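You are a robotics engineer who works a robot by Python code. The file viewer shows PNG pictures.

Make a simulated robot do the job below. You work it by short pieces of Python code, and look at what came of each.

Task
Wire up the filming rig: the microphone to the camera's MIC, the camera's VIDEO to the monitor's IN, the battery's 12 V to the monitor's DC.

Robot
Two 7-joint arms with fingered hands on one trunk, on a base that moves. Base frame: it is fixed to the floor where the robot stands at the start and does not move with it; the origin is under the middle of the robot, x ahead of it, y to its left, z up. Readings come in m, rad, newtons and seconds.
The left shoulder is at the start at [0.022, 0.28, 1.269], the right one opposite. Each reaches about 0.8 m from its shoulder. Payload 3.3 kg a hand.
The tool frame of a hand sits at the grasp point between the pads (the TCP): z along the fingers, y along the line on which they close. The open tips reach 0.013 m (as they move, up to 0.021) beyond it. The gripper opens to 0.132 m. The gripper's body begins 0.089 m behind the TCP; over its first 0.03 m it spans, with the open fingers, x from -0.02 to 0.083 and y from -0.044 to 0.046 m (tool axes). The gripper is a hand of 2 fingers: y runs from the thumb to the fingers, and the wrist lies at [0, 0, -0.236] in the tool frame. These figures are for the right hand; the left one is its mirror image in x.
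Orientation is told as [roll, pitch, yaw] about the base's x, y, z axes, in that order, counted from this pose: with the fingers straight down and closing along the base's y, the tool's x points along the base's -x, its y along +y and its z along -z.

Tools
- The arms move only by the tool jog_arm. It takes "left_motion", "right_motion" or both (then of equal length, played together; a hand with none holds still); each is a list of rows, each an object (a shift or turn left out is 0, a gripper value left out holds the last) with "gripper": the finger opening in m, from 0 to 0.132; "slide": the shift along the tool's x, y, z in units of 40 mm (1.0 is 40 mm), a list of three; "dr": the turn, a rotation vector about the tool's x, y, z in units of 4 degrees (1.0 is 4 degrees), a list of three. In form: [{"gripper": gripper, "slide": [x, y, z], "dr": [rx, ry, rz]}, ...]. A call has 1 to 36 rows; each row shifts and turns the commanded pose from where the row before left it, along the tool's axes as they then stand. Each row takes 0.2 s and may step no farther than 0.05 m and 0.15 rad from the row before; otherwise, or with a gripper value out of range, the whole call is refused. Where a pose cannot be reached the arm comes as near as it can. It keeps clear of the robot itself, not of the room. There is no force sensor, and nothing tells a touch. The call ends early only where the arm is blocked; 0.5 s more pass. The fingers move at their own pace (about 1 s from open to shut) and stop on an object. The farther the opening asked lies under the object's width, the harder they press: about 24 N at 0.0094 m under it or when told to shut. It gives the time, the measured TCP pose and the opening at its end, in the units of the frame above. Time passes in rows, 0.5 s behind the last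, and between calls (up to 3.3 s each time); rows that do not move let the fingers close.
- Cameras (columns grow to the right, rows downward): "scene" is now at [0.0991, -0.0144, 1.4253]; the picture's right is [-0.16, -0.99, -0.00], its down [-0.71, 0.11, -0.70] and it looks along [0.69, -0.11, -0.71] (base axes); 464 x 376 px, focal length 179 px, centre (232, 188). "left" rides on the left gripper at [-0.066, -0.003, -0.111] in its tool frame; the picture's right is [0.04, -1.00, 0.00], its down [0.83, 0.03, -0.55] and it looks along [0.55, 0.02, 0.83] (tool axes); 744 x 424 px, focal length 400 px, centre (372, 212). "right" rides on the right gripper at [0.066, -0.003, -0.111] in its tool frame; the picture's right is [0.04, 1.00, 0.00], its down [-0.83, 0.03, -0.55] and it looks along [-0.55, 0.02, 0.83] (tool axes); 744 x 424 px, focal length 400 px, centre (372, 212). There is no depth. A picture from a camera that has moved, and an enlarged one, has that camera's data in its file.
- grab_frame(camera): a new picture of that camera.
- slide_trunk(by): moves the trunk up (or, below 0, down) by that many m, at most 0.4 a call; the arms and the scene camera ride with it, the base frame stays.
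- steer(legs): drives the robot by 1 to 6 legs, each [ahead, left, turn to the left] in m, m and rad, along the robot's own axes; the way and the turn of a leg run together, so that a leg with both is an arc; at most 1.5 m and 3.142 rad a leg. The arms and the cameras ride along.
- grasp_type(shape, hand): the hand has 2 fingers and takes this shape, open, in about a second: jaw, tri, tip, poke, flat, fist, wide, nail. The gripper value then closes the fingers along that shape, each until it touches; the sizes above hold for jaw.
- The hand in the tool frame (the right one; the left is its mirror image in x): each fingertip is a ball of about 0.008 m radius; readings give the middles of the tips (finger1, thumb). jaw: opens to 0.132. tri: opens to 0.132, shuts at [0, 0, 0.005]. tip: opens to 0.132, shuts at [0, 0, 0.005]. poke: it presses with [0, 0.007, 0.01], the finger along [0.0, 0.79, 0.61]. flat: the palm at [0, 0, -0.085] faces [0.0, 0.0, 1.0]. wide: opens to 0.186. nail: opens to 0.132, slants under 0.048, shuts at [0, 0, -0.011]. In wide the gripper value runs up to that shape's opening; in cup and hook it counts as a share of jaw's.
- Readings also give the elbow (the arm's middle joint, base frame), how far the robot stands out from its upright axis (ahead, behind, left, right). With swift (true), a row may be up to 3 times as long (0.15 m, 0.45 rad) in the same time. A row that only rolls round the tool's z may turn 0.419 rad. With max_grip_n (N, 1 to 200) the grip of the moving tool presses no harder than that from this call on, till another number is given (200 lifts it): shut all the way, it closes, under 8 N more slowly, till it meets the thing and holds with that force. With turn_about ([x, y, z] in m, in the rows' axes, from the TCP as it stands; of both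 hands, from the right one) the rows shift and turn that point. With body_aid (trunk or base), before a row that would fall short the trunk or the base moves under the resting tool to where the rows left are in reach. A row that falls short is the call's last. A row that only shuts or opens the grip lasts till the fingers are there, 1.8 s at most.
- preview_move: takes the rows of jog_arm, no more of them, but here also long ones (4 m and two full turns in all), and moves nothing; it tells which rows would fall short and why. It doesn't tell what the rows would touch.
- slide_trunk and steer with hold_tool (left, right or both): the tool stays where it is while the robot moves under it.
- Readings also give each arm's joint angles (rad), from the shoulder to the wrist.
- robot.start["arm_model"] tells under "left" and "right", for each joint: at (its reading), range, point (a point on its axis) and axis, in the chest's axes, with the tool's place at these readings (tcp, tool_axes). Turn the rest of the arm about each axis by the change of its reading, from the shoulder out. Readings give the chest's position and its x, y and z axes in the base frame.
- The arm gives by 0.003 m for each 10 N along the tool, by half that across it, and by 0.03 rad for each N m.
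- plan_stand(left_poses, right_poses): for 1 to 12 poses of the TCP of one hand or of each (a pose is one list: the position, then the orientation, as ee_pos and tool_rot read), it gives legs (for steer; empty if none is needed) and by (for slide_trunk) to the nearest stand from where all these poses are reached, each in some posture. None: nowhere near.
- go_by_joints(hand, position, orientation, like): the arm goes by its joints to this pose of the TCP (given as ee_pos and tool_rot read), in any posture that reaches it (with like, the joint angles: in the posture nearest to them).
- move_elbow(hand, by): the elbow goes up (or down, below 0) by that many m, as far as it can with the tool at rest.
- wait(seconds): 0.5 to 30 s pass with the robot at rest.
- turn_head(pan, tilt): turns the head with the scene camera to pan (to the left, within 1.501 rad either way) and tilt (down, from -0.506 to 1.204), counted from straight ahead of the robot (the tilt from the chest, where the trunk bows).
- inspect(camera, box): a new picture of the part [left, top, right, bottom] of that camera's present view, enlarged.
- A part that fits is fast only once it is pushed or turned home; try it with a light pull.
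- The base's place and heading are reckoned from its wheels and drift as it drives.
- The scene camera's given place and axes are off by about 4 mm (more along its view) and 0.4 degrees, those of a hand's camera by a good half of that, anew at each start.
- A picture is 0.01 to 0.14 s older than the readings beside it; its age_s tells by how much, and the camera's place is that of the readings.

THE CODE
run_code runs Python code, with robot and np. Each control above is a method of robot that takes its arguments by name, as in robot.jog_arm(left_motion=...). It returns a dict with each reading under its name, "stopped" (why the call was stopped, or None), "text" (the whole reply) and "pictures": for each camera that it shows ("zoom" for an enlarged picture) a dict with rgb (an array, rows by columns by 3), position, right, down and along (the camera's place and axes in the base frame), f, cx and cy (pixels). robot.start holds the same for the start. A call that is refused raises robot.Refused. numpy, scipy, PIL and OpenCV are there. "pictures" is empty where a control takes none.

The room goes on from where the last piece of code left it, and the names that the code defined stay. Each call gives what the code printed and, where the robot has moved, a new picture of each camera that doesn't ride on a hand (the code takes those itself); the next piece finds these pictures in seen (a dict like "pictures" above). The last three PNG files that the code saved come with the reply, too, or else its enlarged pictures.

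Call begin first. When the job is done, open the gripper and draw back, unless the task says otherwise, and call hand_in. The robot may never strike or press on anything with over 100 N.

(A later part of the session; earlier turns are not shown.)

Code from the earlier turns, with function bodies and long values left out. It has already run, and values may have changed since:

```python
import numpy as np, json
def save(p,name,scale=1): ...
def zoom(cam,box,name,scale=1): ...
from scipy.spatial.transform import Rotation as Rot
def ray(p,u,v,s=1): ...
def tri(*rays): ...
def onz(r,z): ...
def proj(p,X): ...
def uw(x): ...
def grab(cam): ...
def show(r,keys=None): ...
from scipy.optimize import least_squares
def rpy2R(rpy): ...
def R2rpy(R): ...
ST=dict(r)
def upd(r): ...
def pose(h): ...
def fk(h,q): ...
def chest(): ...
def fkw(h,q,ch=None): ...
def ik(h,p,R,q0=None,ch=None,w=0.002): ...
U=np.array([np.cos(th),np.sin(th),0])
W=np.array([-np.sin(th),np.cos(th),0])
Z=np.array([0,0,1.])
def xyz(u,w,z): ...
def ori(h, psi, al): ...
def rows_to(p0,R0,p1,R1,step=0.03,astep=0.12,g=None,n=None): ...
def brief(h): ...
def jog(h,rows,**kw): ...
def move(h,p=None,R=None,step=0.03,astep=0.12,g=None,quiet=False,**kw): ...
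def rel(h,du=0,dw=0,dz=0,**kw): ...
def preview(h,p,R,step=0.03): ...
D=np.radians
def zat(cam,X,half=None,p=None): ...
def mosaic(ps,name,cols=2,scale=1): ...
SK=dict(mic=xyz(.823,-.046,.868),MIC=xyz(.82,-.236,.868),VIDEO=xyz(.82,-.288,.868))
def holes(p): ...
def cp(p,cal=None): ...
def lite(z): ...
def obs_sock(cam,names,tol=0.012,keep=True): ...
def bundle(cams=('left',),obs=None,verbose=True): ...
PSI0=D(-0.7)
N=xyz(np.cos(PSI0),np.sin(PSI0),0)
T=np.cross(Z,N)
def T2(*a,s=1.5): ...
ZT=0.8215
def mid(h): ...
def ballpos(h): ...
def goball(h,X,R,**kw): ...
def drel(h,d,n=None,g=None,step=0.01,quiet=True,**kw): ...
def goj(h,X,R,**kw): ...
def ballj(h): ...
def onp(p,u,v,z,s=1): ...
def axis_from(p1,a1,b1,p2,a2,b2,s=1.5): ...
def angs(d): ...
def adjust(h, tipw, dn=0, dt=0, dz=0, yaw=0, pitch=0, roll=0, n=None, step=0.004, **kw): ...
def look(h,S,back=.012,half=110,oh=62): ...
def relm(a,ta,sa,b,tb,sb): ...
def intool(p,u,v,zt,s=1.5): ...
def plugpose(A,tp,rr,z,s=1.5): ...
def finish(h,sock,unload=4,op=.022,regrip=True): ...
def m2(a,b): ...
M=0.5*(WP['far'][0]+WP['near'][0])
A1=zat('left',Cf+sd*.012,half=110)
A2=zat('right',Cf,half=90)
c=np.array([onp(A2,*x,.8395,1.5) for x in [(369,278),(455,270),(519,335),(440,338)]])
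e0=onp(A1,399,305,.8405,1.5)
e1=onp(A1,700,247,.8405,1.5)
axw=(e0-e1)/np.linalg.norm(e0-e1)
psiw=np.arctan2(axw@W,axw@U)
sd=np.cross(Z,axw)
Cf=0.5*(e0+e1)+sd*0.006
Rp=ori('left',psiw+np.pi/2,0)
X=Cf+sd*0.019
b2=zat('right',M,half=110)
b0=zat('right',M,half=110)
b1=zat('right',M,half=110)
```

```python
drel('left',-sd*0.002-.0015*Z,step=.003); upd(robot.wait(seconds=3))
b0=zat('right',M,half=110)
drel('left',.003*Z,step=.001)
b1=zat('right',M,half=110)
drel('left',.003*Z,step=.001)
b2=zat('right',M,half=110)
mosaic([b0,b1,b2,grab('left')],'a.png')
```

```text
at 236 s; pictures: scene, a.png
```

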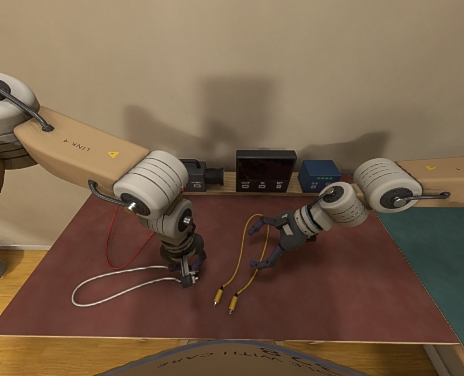

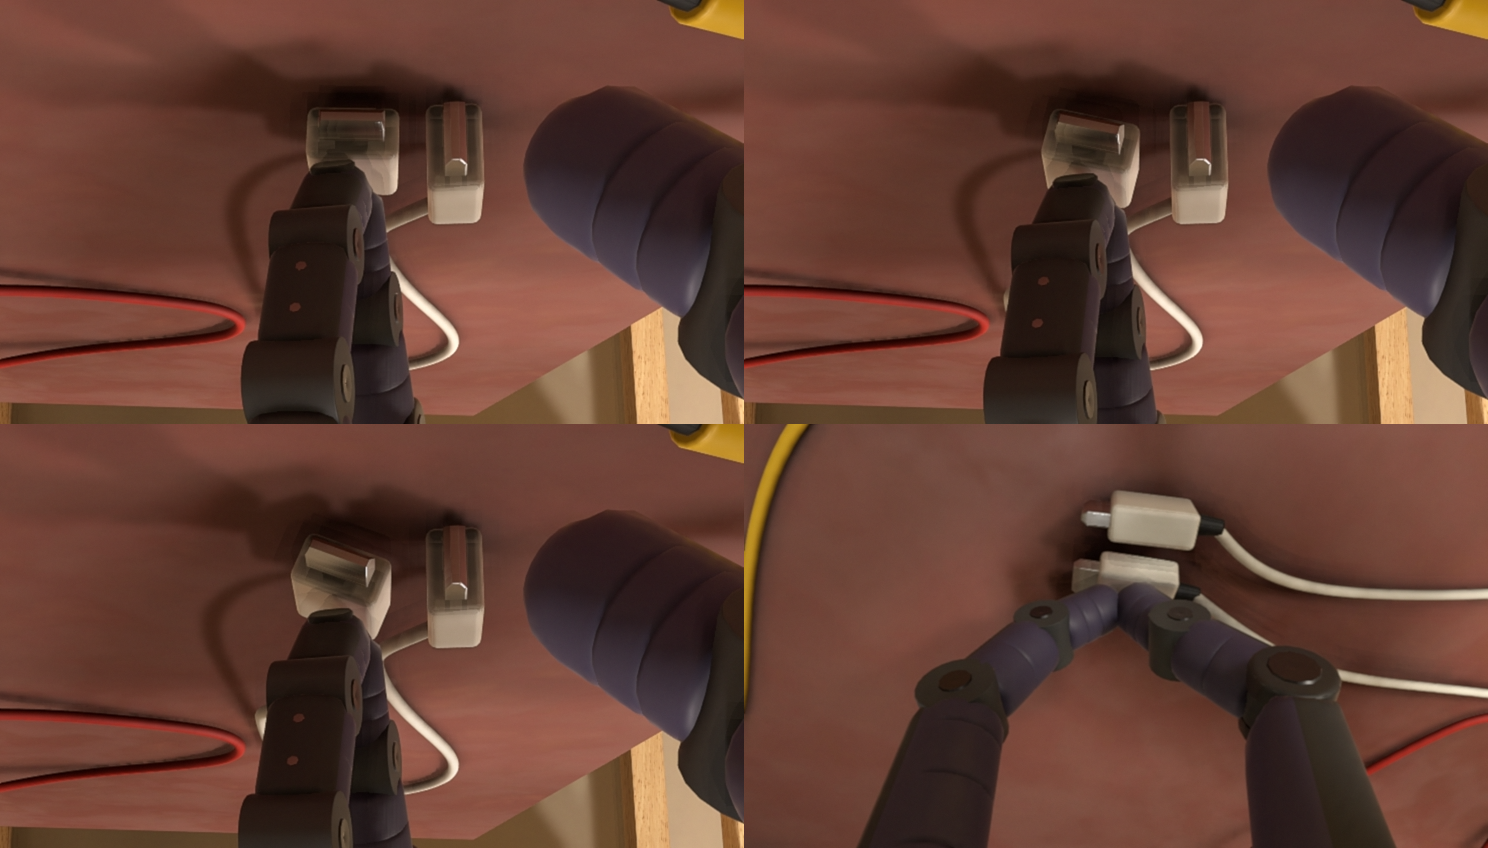

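```python
drel('left',sd*0.012+.008*Z,step=.002)
drel('left',.03*Z,step=.01)
jog('left',[{'gripper':0.06}])
A1=zat('left',M,half=130); save(A1,'a.png',1.5); A2=zat('right',M,half=90); save(A2,'b.png',1.5)
```

```text
at 240 s; pictures: scene, a.png, b.png
```

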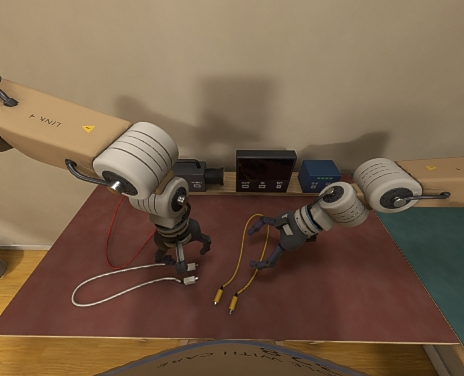

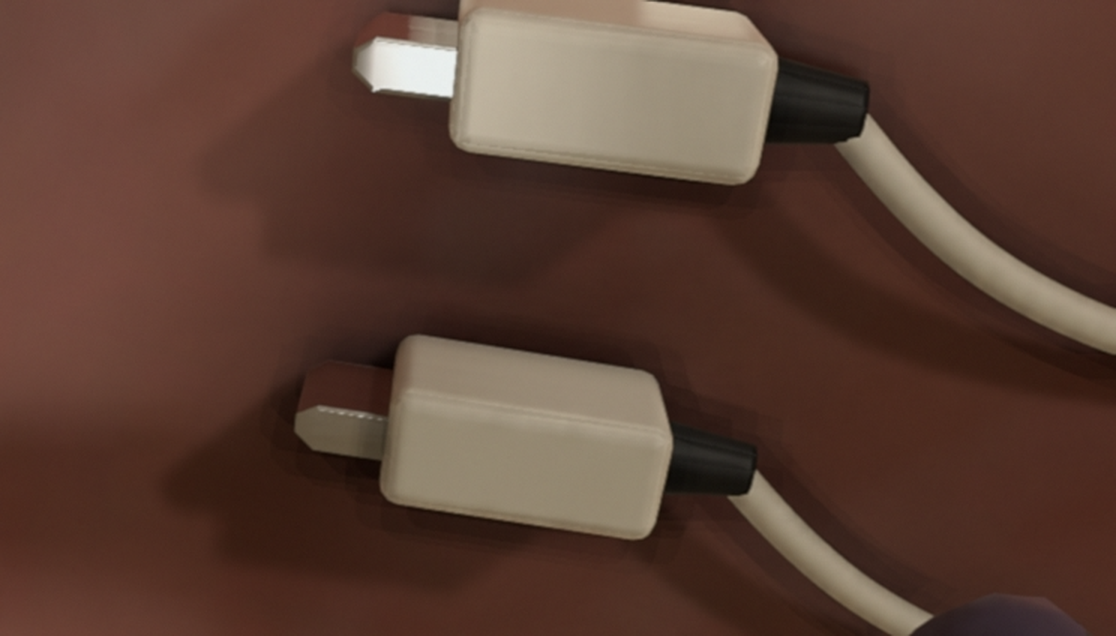

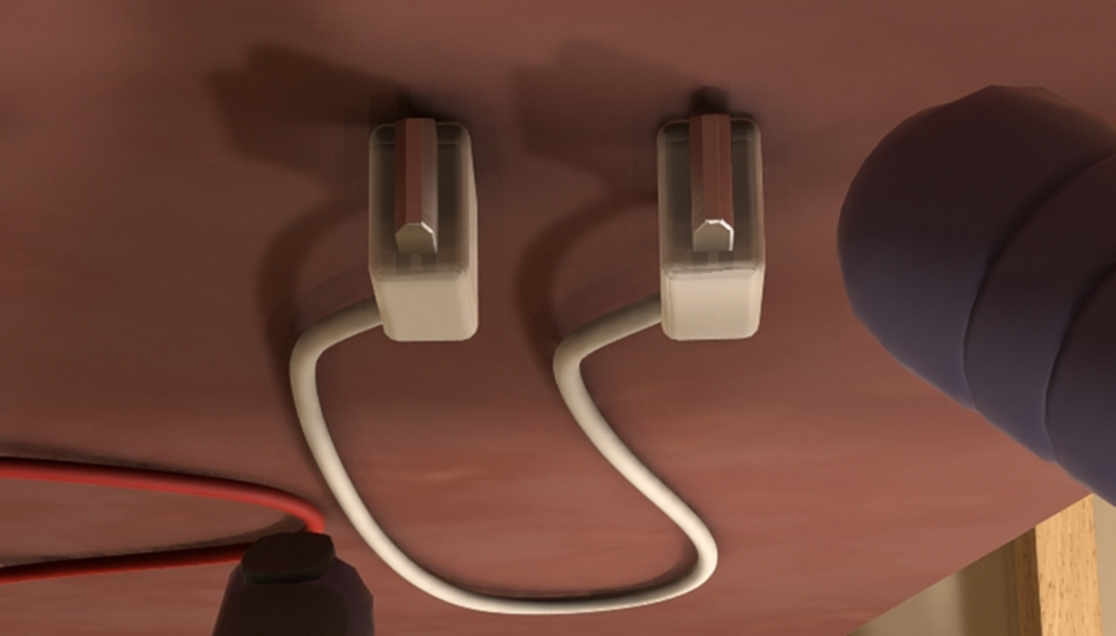

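```python
def edgeplug(A,cs,z=.8405):
    # top face corners: two front, two rear
    c=np.array([onp(A,*x,z,1.5) for x in cs]); ax=c[:2].mean(0)-c[2:].mean(0); L=np.linalg.norm(ax); ax/=L; psi=np.arctan2(ax@W,ax@U)
    print('centre',uw(c.mean(0)),'L',round(L,4),'wd',np.linalg.norm(c[0]-c[1]).round(4),'psi',np.degrees(psi).round(1)); return c.mean(0),ax,psi
Cf,axw,psiw=edgeplug(A1,[(395,390),(380,502),(673,428),(652,542)])
Cn,_,_=edgeplug(A1,[(460,10),(449,149),(779,42),(757,187)])
sd=np.cross(Z,axw); Rp=ori('left',psiw+np.pi/2,0)
jog('left',[{'gripper':0.0}],max_grip_n=5)
X=Cf-sd*0.017; X[2]=ZT+0.012
goj('left',X+0.025*Z,Rp); goj('left',X,Rp,step=.005)
b0=zat('right',M,half=110)
drel('left',sd*0.032,step=.004)
b1=zat('right',M,half=110)
drel('left',-sd*0.008,step=.003); drel('left',.04*Z,step=.01)
b2=zat('right',M,half=110)
mosaic([b0,b1,b2,grab('left')],'a.png')
```

```text
centre [ 0.53   -0.2875  0.8405] L 0.0274 wd 0.0116 psi -79.7
centre [ 0.4957 -0.2917  0.8405] L 0.0277 wd 0.0113 psi -77.2
left uwz [ 0.513  -0.2915  0.8627] rpy [  -0.2   -0.1 -169.9] g 0.0 q [1.81, 0.126, -1.902, 2.121, -1.206, 0.024, 2.136] t 243.6 stopped None
left uwz [ 0.5138 -0.2925  0.8408] rpy [  -0.2   -0.1 -169.7] g 0.0 q [1.789, 0.108, -1.951, 2.101, -1.169, -0.014, 2.128] t 245.1 stopped None
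at 249 s; pictures: scene, a.png
```

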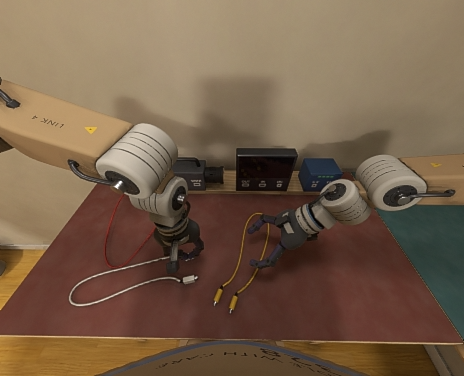

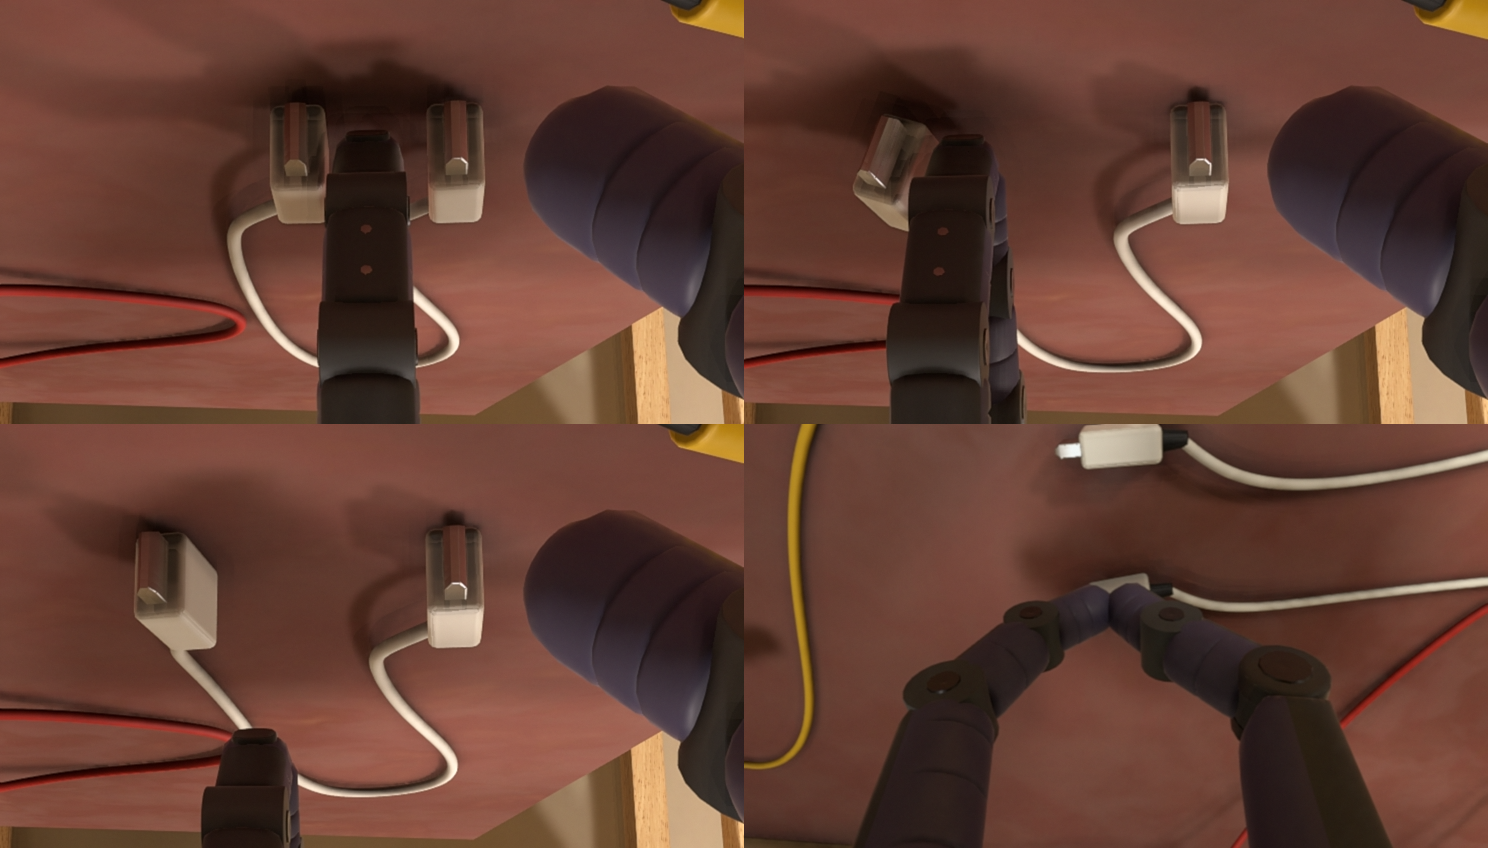

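```python
jog('left',[{'gripper':0.06}])
A1=zat('left',Cf+sd*.03,half=110); save(A1,'a.png',1.5)
def Rax(a,deg): return Rot.from_rotvec(np.array(a)*D(deg)).as_matrix()
def dirv(psi): return np.cos(psi)*U+np.sin(psi)*W
for ph in (-70,-45):
  for H in (xyz(.60,-.30,.93),xyz(.63,-.33,.94)):
    q=np.array(ST['right_joint angles']); R0_=ori('right',D(ph+180),D(30)); out=[]
    for ro in (0,30,60,90):
        q,e=ik('right',H,Rax(dirv(D(ph)),ro)@R0_,q); out.append(round(e,4))
    ql,el=ik('left',H,ori('left',D(ph),D(25)))
    print(ph,uw(H),out,q.round(2),'elbow',uw(fkw('right',q)[2][3]),'left',round(el,4),ql.round(2))
```

```text
-70 [ 0.6  -0.3   0.93] [np.float64(0.0001), np.float64(0.0), np.float64(0.0001), np.float64(0.0001)] [ 1.1   0.05 -2.4   1.8   1.35 -0.62 -2.43] elbow [ 0.512  -0.6768  1.0231] left 0.0001 [ 1.94  0.55 -1.92  2.13 -0.87  0.01  0.35]
-70 [ 0.63 -0.33  0.94] [np.float64(0.0001), np.float64(0.0), np.float64(0.0001), np.float64(0.0001)] [ 1.1   0.24 -2.26  1.86  1.16 -0.52 -2.38] elbow [ 0.5117 -0.7282  1.0295] left 0.0 [ 1.99  0.42 -1.97  1.96 -0.8   0.1   0.36]
-45 [ 0.6  -0.3   0.93] [np.float64(0.0001), np.float64(0.0), np.float64(0.0), np.float64(0.0)] [ 1.28  0.25 -2.36  1.69  0.87 -0.08 -1.97] elbow [ 0.5336 -0.7336  1.0744] left 0.0 [ 1.94  0.45 -1.86  2.25 -1.03 -0.21  0.98]
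-45 [ 0.63 -0.33  0.94] [np.float64(0.0001), np.float64(0.0), np.float64(0.0), np.float64(0.0)] [ 1.35  0.33 -2.37  1.67  0.87  0.   -1.88] elbow [ 0.5353 -0.7551  1.0926] left 0.0 [ 1.98  0.34 -1.9   2.07 -0.96 -0.13  0.93]
at 250 s; pictures: scene, a.png
```

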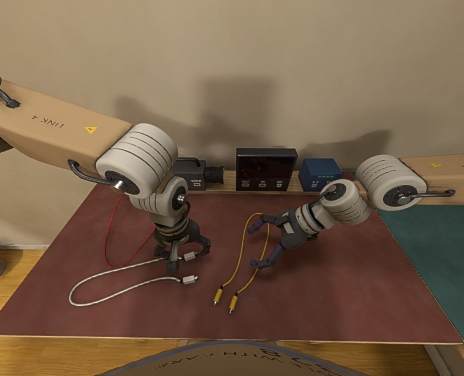

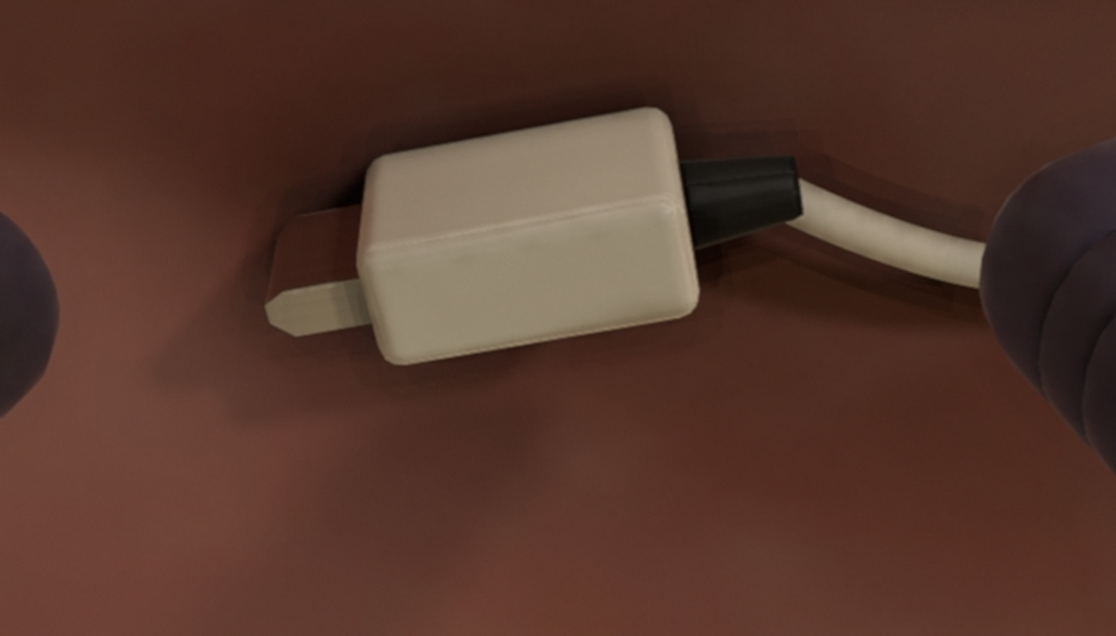

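```python
Cf,axw,psiw=edgeplug(A1,[(357,254),(385,367),(683,193),(701,311)])
move('left',xyz(.54,-.12,.95),ori('left',D(-75),D(25)))
jog('right',[{'gripper':0.026}])
Gw=Cf+axw*0.007; Gw[2]=ZT+0.0125
Rg=ori('right',psiw+np.pi,D(30))
goj('right',Gw+0.045*Z,Rg); goj('right',Gw+0.022*Z,Rg,step=.01)
B1=zat('right',Gw+.008*Z,half=120); save(B1,'a.png',1.5); print(proj(cp(B1),Gw+.007*Z)*1.5,proj(cp(B1),ballj('right'))*1.5)
```

```text
centre [ 0.5579 -0.2852  0.8405] L 0.0279 wd 0.0114 psi -70.6
left uwz [ 0.5401 -0.1175  0.9506] rpy [ -0.2  25.6 104.9] g 0.0602 q [2.047, 1.311, -1.888, 2.349, -1.131, 0.271, -0.202] t 253.5 stopped None
right uwz [ 0.5583 -0.2949  0.8838] rpy [  0.6 -29.8 109.3] g 0.0254 q [1.672, -0.073, -1.873, 1.478, -0.763, 0.267, -0.257] t 257.2 stopped None
right uwz [ 0.5613 -0.2937  0.86  ] rpy [ -0.2 -30.3 109.7] g 0.0254 q [1.618, -0.082, -1.908, 1.447, -0.73, 0.234, -0.297] t 258.1 stopped None
[538.2479 279.065 ] [505.4727 445.3321]
at 258 s; pictures: scene, a.png
```

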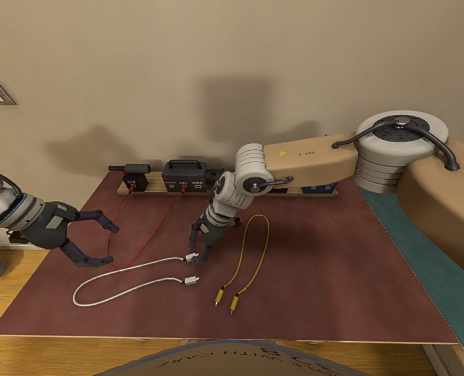

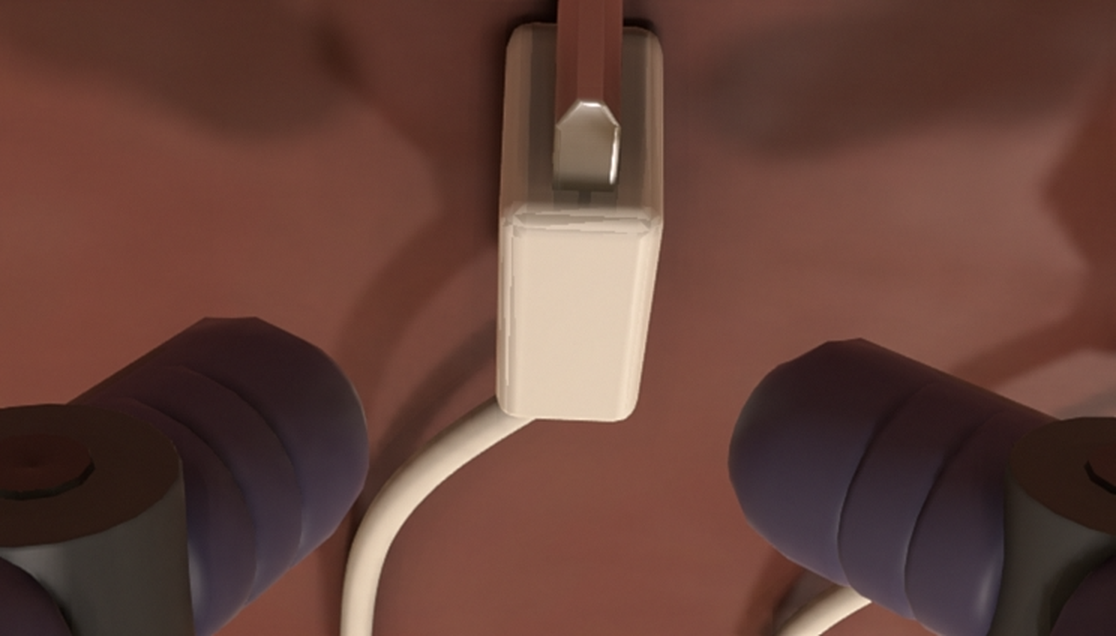

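```python
MJ={'right':intool(B1,548,452,.005)}; print(MJ)
fr=onp(B1,581,213,.841,1.5); print(uw(fr),uw(Cf+axw*.014))
Gw=fr-axw*0.007; Gw[2]=ZT+0.0125
Gw+=axw*((Cf+axw*.007-Gw)@axw)
p,R=pose('right'); d=Gw-(p+R@MJ['right']); print(uw(d))
drel('right',d*np.array([1,1,0])); drel('right',d[2]*Z,step=.005); print(uw(pose('right')[0]+pose('right')[1]@MJ['right']),uw(Gw))
b0=zat('right',Gw,half=120)
jog('right',[{'gripper':0.0}],max_grip_n=12); print(ST['right_gripper_width'])
b1=zat('right',Gw,half=120)
drel('right',.03*Z,step=.008); print(ST['right_gripper_width'])
b2=zat('right',Gw+.03*Z,half=120)
mosaic([b0,b1,b2,zat('left',Gw+.03*Z,half=100)],'a.png')
```

```text
{'right': array([-0.0001,  0.0015,  0.005 ])}
[ 0.5602 -0.3004  0.841 ] [ 0.5625 -0.2984  0.8405]
[-0.0015 -0.0009 -0.0217]
[ 0.556  -0.2933  0.8335] [ 0.5575 -0.2927  0.834 ]
0.01
0.0099
at 263 s; pictures: scene, a.png
```

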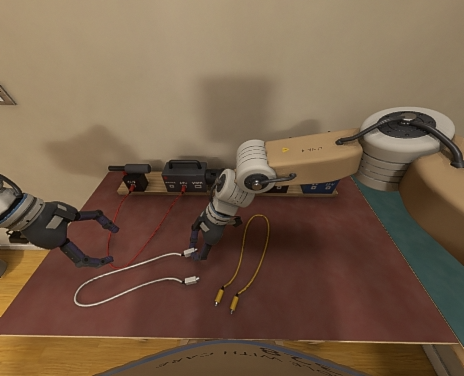

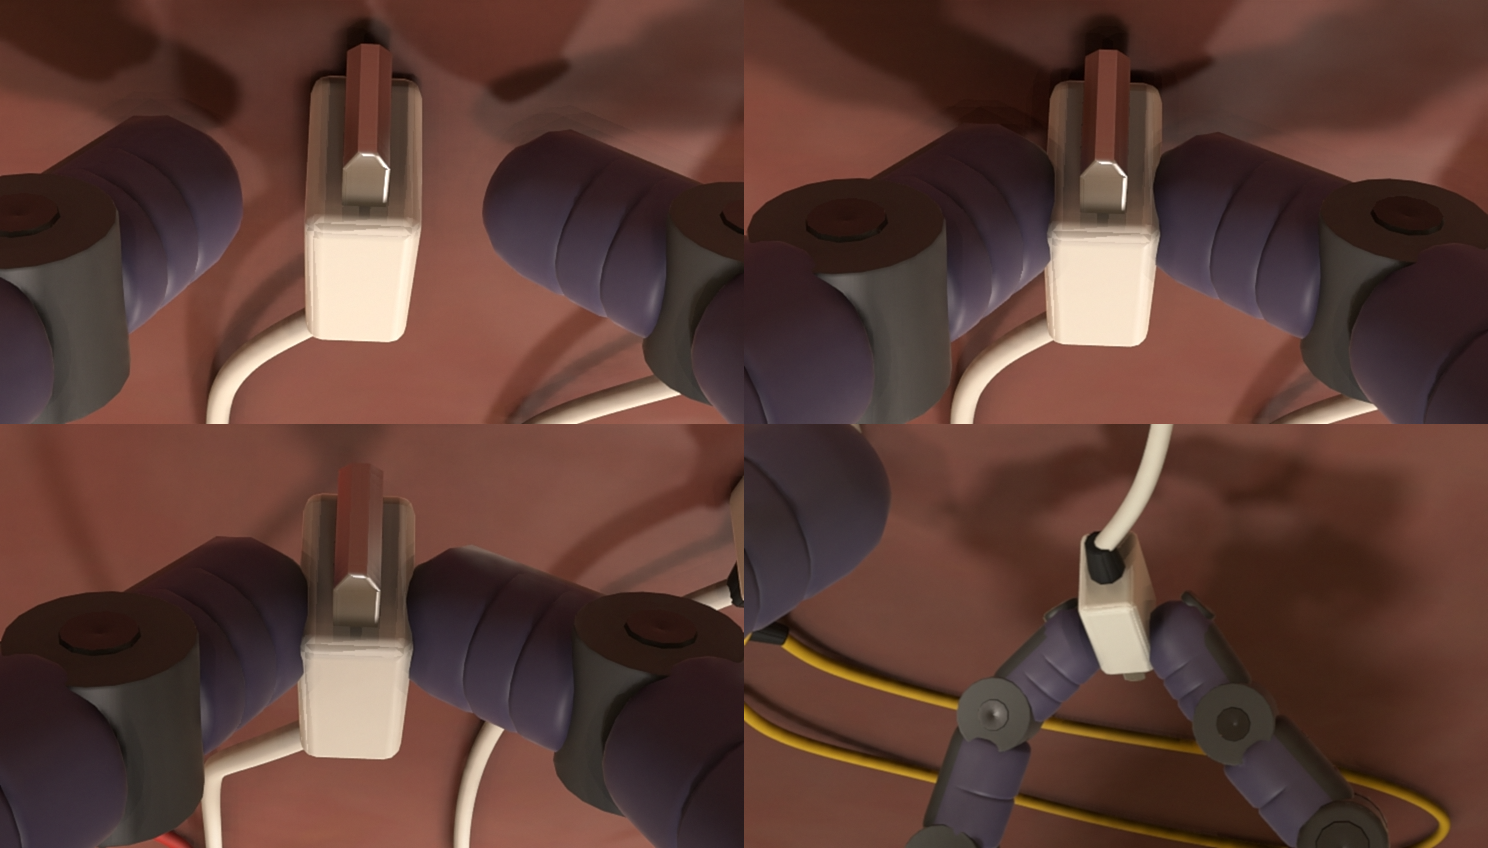

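```python
MJ['left']=np.array([0.0003,-0.0018,0.005])
def gob(h,X,R,**kw): return move(h,np.array(X)-R@MJ[h],R,**kw)
def ball(h): p,R=pose(h); return p+R@MJ[h]
ph=D(-45); ah=dirv(ph); H=xyz(.62,-.31,.93)
Rh0=ori('right',ph+np.pi,D(30)); Rh=Rax(ah,90)@Rh0
gob('right',H,ori('right',D(120),D(30)),step=.02)
gob('right',H,Rax(ah,30)@Rh0,astep=.1)
preview('right',H,Rh)
gob('right',H,Rh,astep=.1)
Rl=ori('left',ph,D(25))
jog('left',[{'gripper':0.036}])
gob('left',H-ah*0.013-Rl[:,2]*0.06,Rl)
A1=zat('left',H-ah*.005,half=110); A2=zat('right',H-ah*.005,half=140); save(A1,'a.png',1.5); save(A2,'b.png',1.5)
```

```text
right uwz [ 0.6211 -0.312   0.9368] rpy [ -0.1 -30.1 119.9] g 0.0099 q [1.808, -0.15, -1.953, 1.11, -0.808, 0.707, -0.56] t 264.4 stopped None
right uwz [ 0.6223 -0.3124  0.9333] rpy [-33.7 -25.1 150.7] g 0.0099 q [1.745, 0.148, -1.93, 1.6, -0.503, 0.215, -0.909] t 266.1 stopped None
every row is in reach
right fingertips at the last pose, as now bent (base frame): [[0.676, -0.145, 0.919], [0.676, -0.146, 0.942]]
right uwz [ 0.6178 -0.3148  0.9313] rpy [-90.1  -0.1 165.1] g 0.0099 q [1.119, 0.398, -2.063, 1.665, 0.613, 0.084, -2.07] t 268.9 stopped None
left uwz [ 0.5906 -0.2843  0.9885] rpy [  0.3  24.9 135.1] g 0.0365 q [2.063, 0.529, -1.759, 2.339, -1.101, -0.056, 1.051] t 272.6 stopped None
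at 273 s; pictures: scene, a.png, b.png
```

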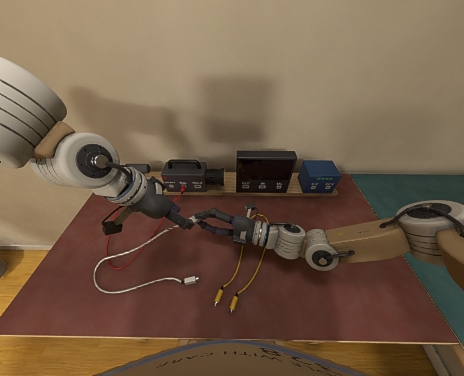

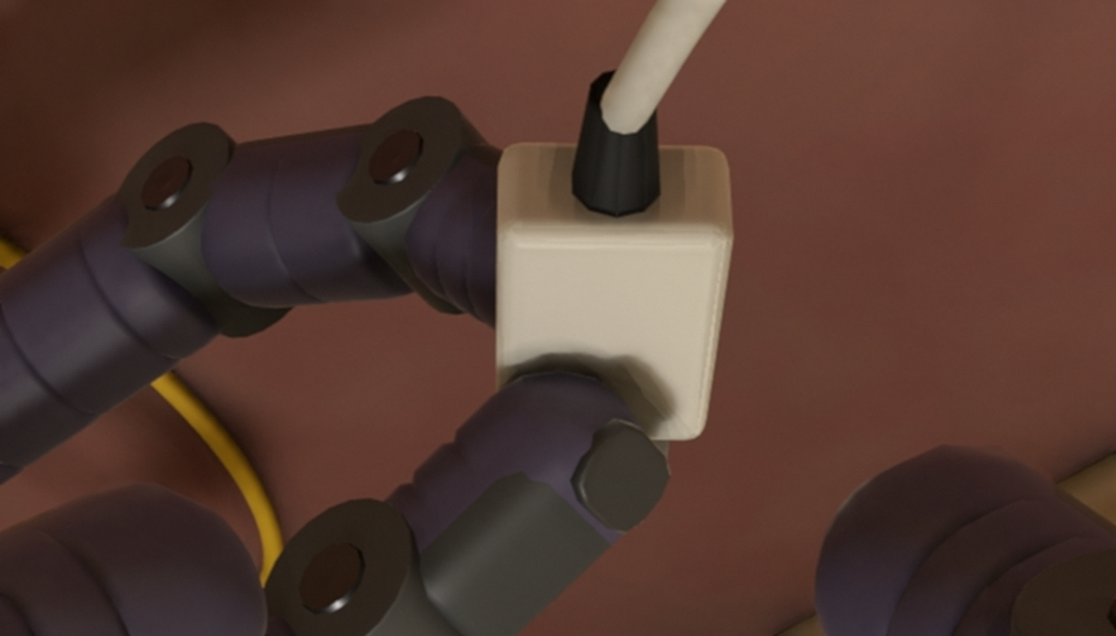

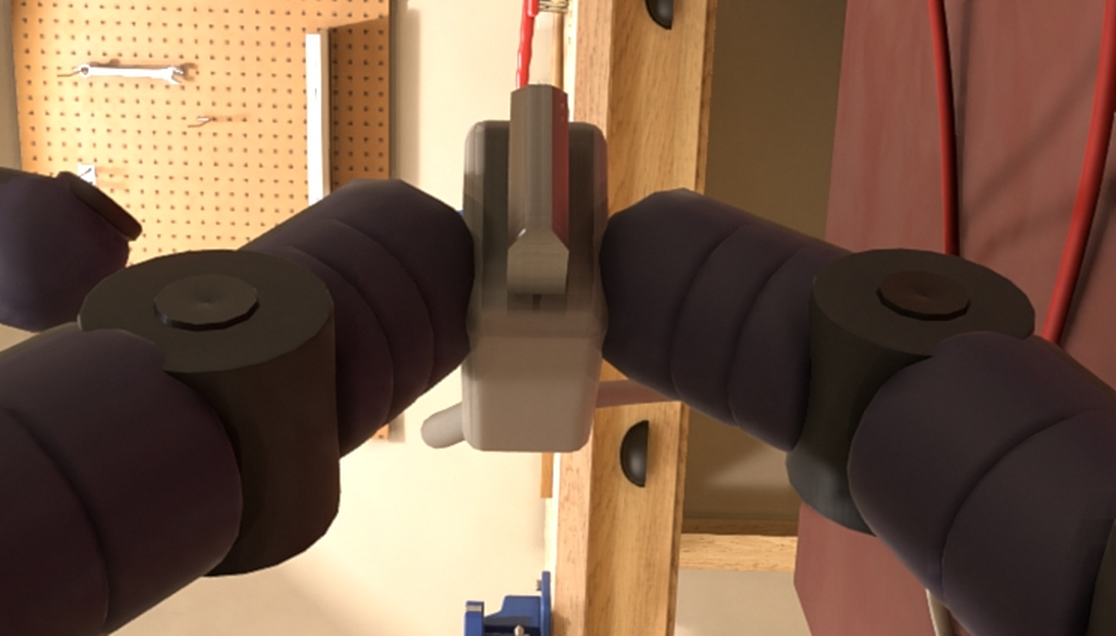

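```python
def boxfit(obs,c0,a0,s=1.5):
    R0_=np.array([a0,np.cross(Z,a0),Z]).T
    def f(x):
        R=R0_@Rot.from_rotvec(x[3:]).as_matrix(); res=[]
        for p,m,uv in obs:
            q=cp(p); X=x[:3]+R@np.array(m)/1000; res.append(((proj(q,X)+.5)*s-.5-uv)*np.linalg.norm(X-q['position'])/q['f']/s*1000)
        return np.concatenate(res)
    r=least_squares(f,np.r_[c0,0,0,0],x_scale=[.001]*3+[.05]*3); R=R0_@Rot.from_rotvec(r.x[3:]).as_matrix()
    print('centre',uw(r.x[:3]),'psi %.1f pitch-up %.1f roll %.1f'%(np.degrees(np.arctan2(R[:,0]@W,R[:,0]@U)),np.degrees(np.arcsin(R[2,0])),np.degrees(np.arcsin(R[2,1]))),'rms',np.sqrt(np.mean(r.fun**2)).round(2))
    return r.x[:3],R
a,s_,t=13.6,9.8,5.8
o1=[(A1,(-a,-s_,t),(497,230)),(A1,(-a,s_,t),(733,233)),(A1,(-a,-s_,-t),(499,143)),(A1,(-a,s_,-t),(727,146)),(A1,(a,s_,t),(706,441))]
o2=[(A2,(a,-s_,t),(465,322)),(A2,(a,-s_,-t),(607,325)),(A2,(a,s_,t),(468,121)),(A2,(a,s_,-t),(605,123)),(A2,(-a,-s_,t),(465,449)),(A2,(-a,-s_,-t),(588,452))]
boxfit(o1,H,ah); boxfit(o2,H,ah); Cb,Rb=boxfit(o1+o2,H,ah)
print('giver ball in plug frame',Rb.T@(ball('right')-Cb)*1000)
MJ['left']=intool(A1,541,595,.005); print(MJ)
```

```text
centre [ 0.6195 -0.303   0.93  ] psi -47.4 pitch-up 1.1 roll 1.1 rms 0.28
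centre [ 0.6145 -0.2985  0.9308] psi -47.6 pitch-up -0.8 roll 1.4 rms 0.1
centre [ 0.6164 -0.3018  0.9314] psi -50.2 pitch-up -2.3 roll 1.5 rms 0.91
giver ball in plug frame [10.5746 -3.5998 -1.4983]
{'right': array([-0.0001,  0.0015,  0.005 ]), 'left': array([ 0.0014, -0.0013,  0.005 ])}
at 273 s; pictures: none, as the robot has not moved
```

```python
ph=D(-47.5); ah=dirv(ph); sh=np.cross(Z,ah); Rl=ori('left',ph,D(25))
Cb=xyz(.6175,-.3012,.9312)
Gl=Cb-ah*0.006
gob('left',Gl-Rl[:,2]*0.025,Rl,step=.01)
gob('left',Gl,Rl,step=.006)
A1=zat('left',Gl,half=130); A2=zat('right',Gl,half=140); save(A1,'a.png',1.5); save(A2,'b.png',1.5)
```

```text
left uwz [ 0.6018 -0.2862  0.9576] rpy [  0.   24.9 132.5] g 0.0365 q [1.974, 0.518, -1.831, 2.272, -1.045, -0.145, 0.913] t 273.9 stopped None
left uwz [ 0.611  -0.2947  0.9364] rpy [ -0.6  25.3 132.5] g 0.0365 q [1.906, 0.478, -1.855, 2.217, -1.023, -0.213, 0.871] t 275.2 stopped None
at 275 s; pictures: scene, a.png, b.png
```

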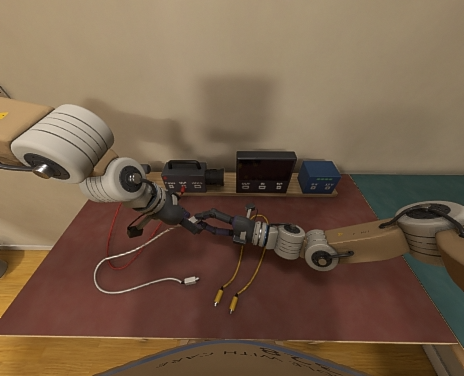

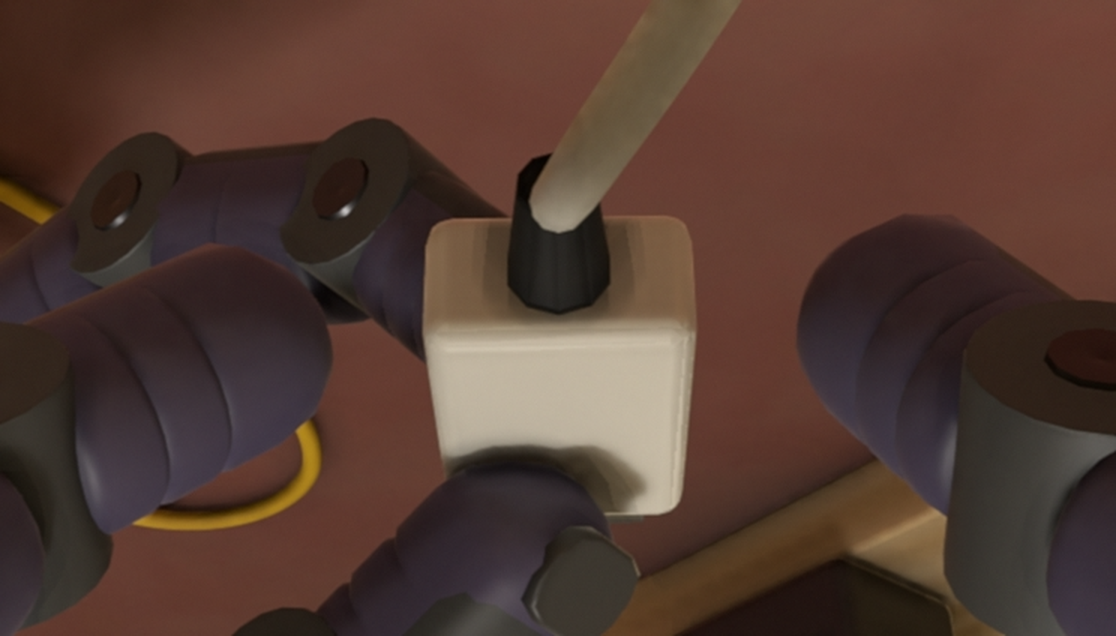

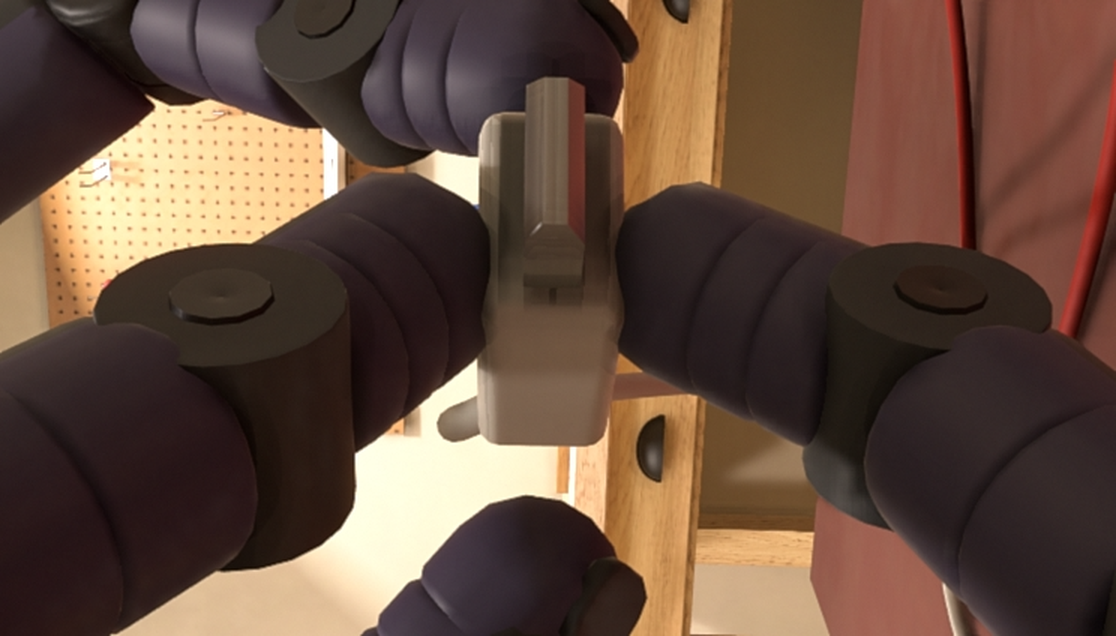

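```python
drel('left',-0.0013*Z)
jog('left',[{'gripper':0.0}],max_grip_n=14); print(ST['left_gripper_width'])
a0=zat('left',Gl,half=130); b0=zat('right',Gl,half=140)
jog('right',[{'gripper':0.04}])
drel('right',-pose('right')[1][:,2]*0.06,step=.012)
a1=zat('left',Gl,half=130); b1=zat('right',Gl,half=100); print(ST['left_gripper_width'])
mosaic([a0,b0,a1,b1],'a.png')
```

```text
0.0162
0.0151
at 281 s; pictures: scene, a.png
```

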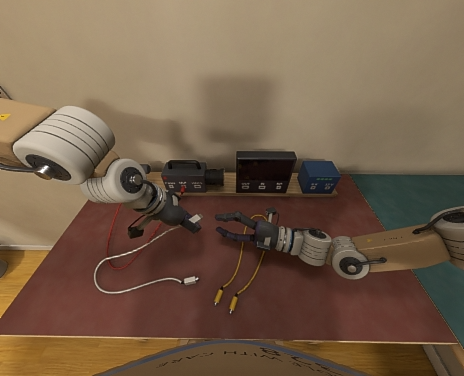

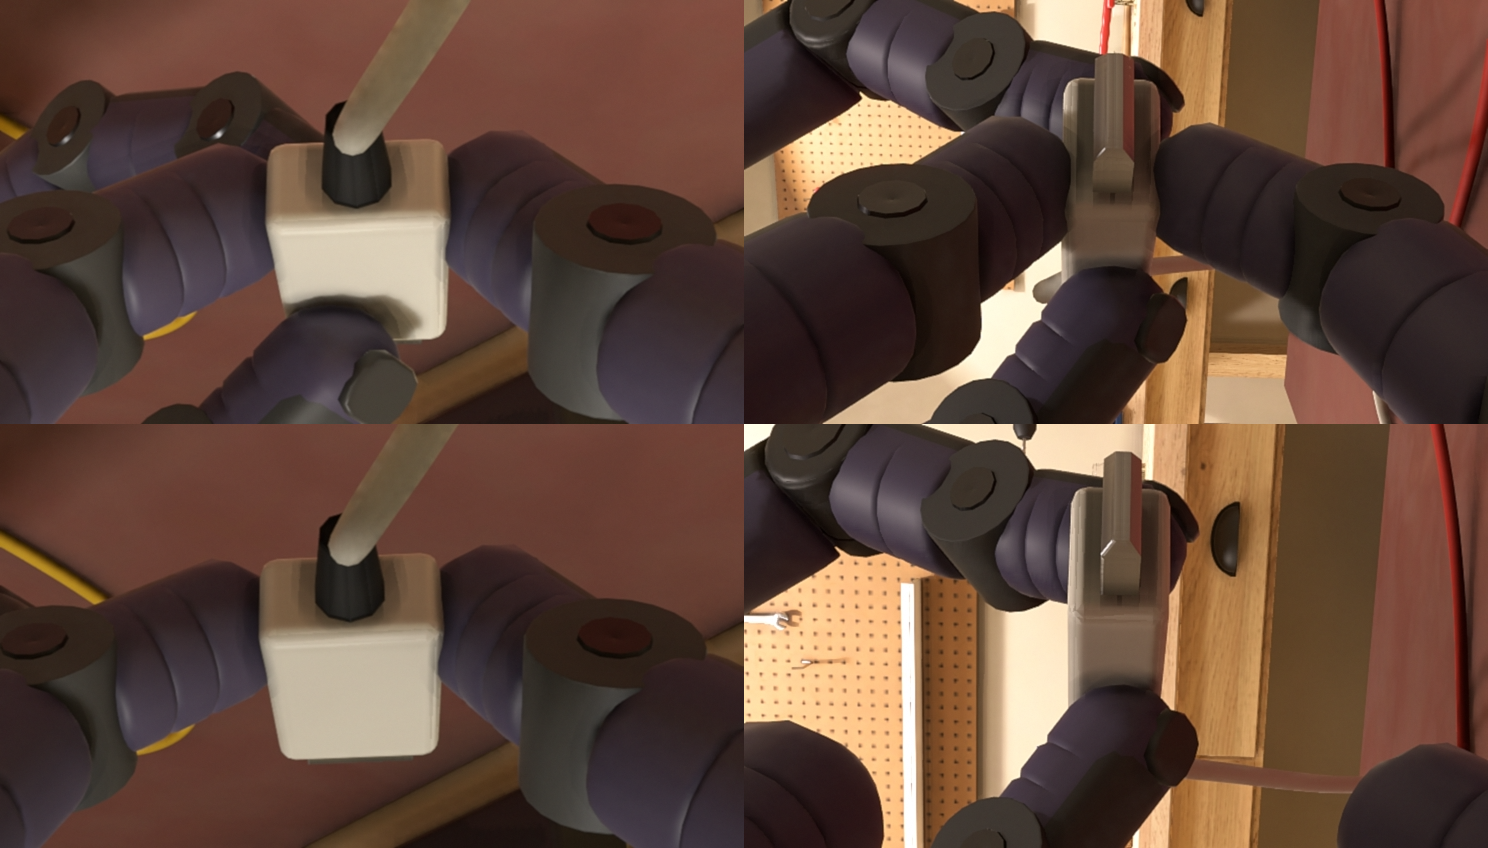

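```python
move('right',xyz(.64,-.47,.94),Rax(ah,30)@Rh0,astep=.12)
Ri=ori('left',PSI0,D(25))
gob('left',xyz(.68,-.285,.90),ori('left',D(-20),D(25)),step=.02,astep=.1)
gob('left',SK['VIDEO']-N*0.045,Ri,step=.02,astep=.1)
move('right',xyz(.705,-.50,.895),ori('right',D(82),D(48)),g=.07)
za,zb=look('left',SK['VIDEO'],back=.022,half=150)
```

```text
right uwz [ 0.642  -0.4682  0.94  ] rpy [-33.3 -24.5 150.9] g 0.0405 q [1.899, 0.55, -2.159, 1.792, -0.405, 0.391, -1.098] t 282.9 stopped None
left uwz [ 0.6755 -0.2848  0.906 ] rpy [  0.1  24.9 160.1] g 0.0151 q [1.813, 0.33, -1.897, 1.951, -1.117, -0.318, 1.232] t 285.0 stopped None
left uwz [ 0.7496 -0.2781  0.8789] rpy [  -0.1   24.7 -181.1] g 0.0151 q [1.719, 0.171, -1.916, 1.503, -1.141, -0.278, 1.302] t 286.9 stopped None
right uwz [ 0.7037 -0.5002  0.8944] rpy [  0.5 -48.1  81.9] g 0.0689 q [1.588, 0.667, -1.97, 1.564, -0.4, 0.384, -0.375] t 289.2 stopped None
at 289 s; pictures: scene, a.png, b.png
```

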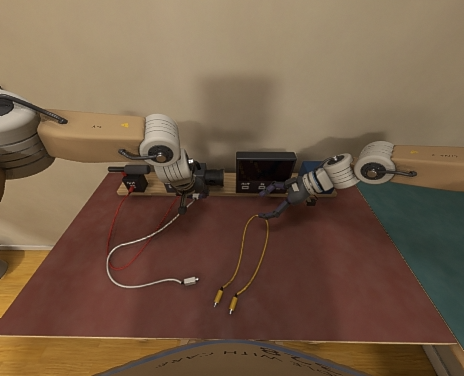

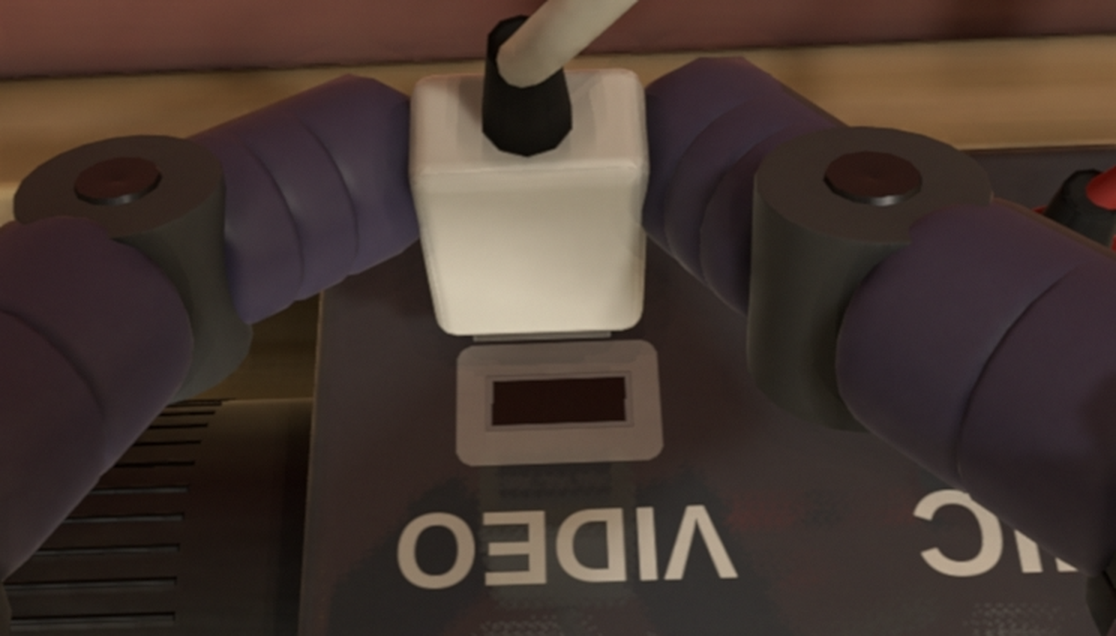

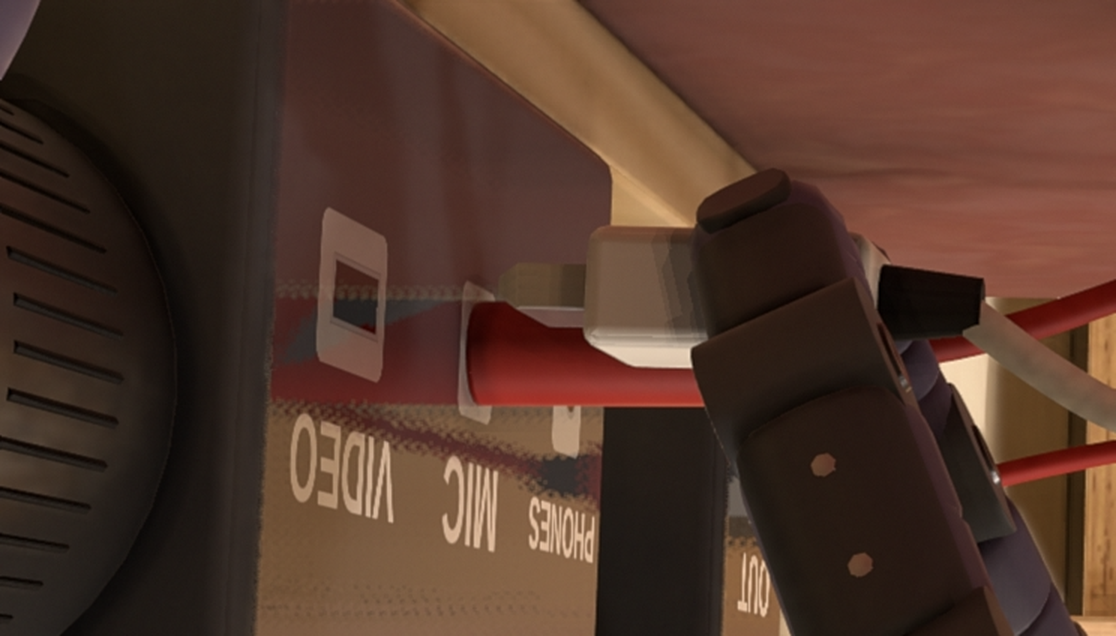

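```python
o1=[(za,(-a,-s_,t),(410,172)),(za,(-a,s_,t),(649,165)),(za,(-a,-s_,-t),(412,75)),(za,(-a,s_,-t),(642,68)),(za,(a,s_,t),(643,330)),(za,(a,-s_,t),(440,336))]
boxfit(o1,ball('left'),N)
def lineang(p,a_,b_,X,d0,d1,s=1.5):
    # angle of a picture line, from d0 towards d1, in the plane (d0,d1)
    n=np.cross(ray(cp(p),*a_,s)[1],ray(cp(p),*b_,s)[1]); return np.degrees(np.arctan(-(n@d0)/(n@d1)))
print('pitch from side',lineang(zb,(600,226),(690,229),None,N,Z),lineang(zb,(515,263),(584,264),None,N,Z),lineang(zb,(499,283),(980,300),None,N,Z))
print('roll: plug',lineang(za,(450,336),(630,331),None,T,Z),'socket',lineang(za,(470,466),(650,460),None,T,Z))
tip,sock=relm(za,(476,332),(492,403),zb,(499,283),(335,289))
print('tongue width px',(611-474)/1.5*np.linalg.norm(tip-za['position'])/za['f']*1000,'hole',(626-492)/1.5*np.linalg.norm(sock-za['position'])/za['f']*1000)
```

```text
centre [ 0.7599 -0.279   0.8748] psi -1.1 pitch-up 0.8 roll 0.1 rms 0.32
pitch from side -1.2846273800107808 -0.15080221495544452 -1.2959652229598317
roll: plug 0.5921709631503598 socket 0.04650171854859846
tip-sock mm n,t,z [-16.35  -0.5   -0.47] res 0.46 0.78 sock [ 0.7954 -0.286   0.8766]
tongue width px 14.369953977556898 hole 15.334722584985427
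at 289 s; pictures: none, as the robot has not moved
```

```python
tip=tip+T*.0072; sock=sock+T*.00765
tip=adjust('left',tip,dn=14,dt=.95,dz=.5,pitch=1,roll=-.4)
za,zb=look('left',sock,back=.008,half=100)
```

```text
moved mm n,t,z [13.8  1.7  0.7] g 0.0151 t 290.9
at 291 s; pictures: scene, a.png, b.png
```

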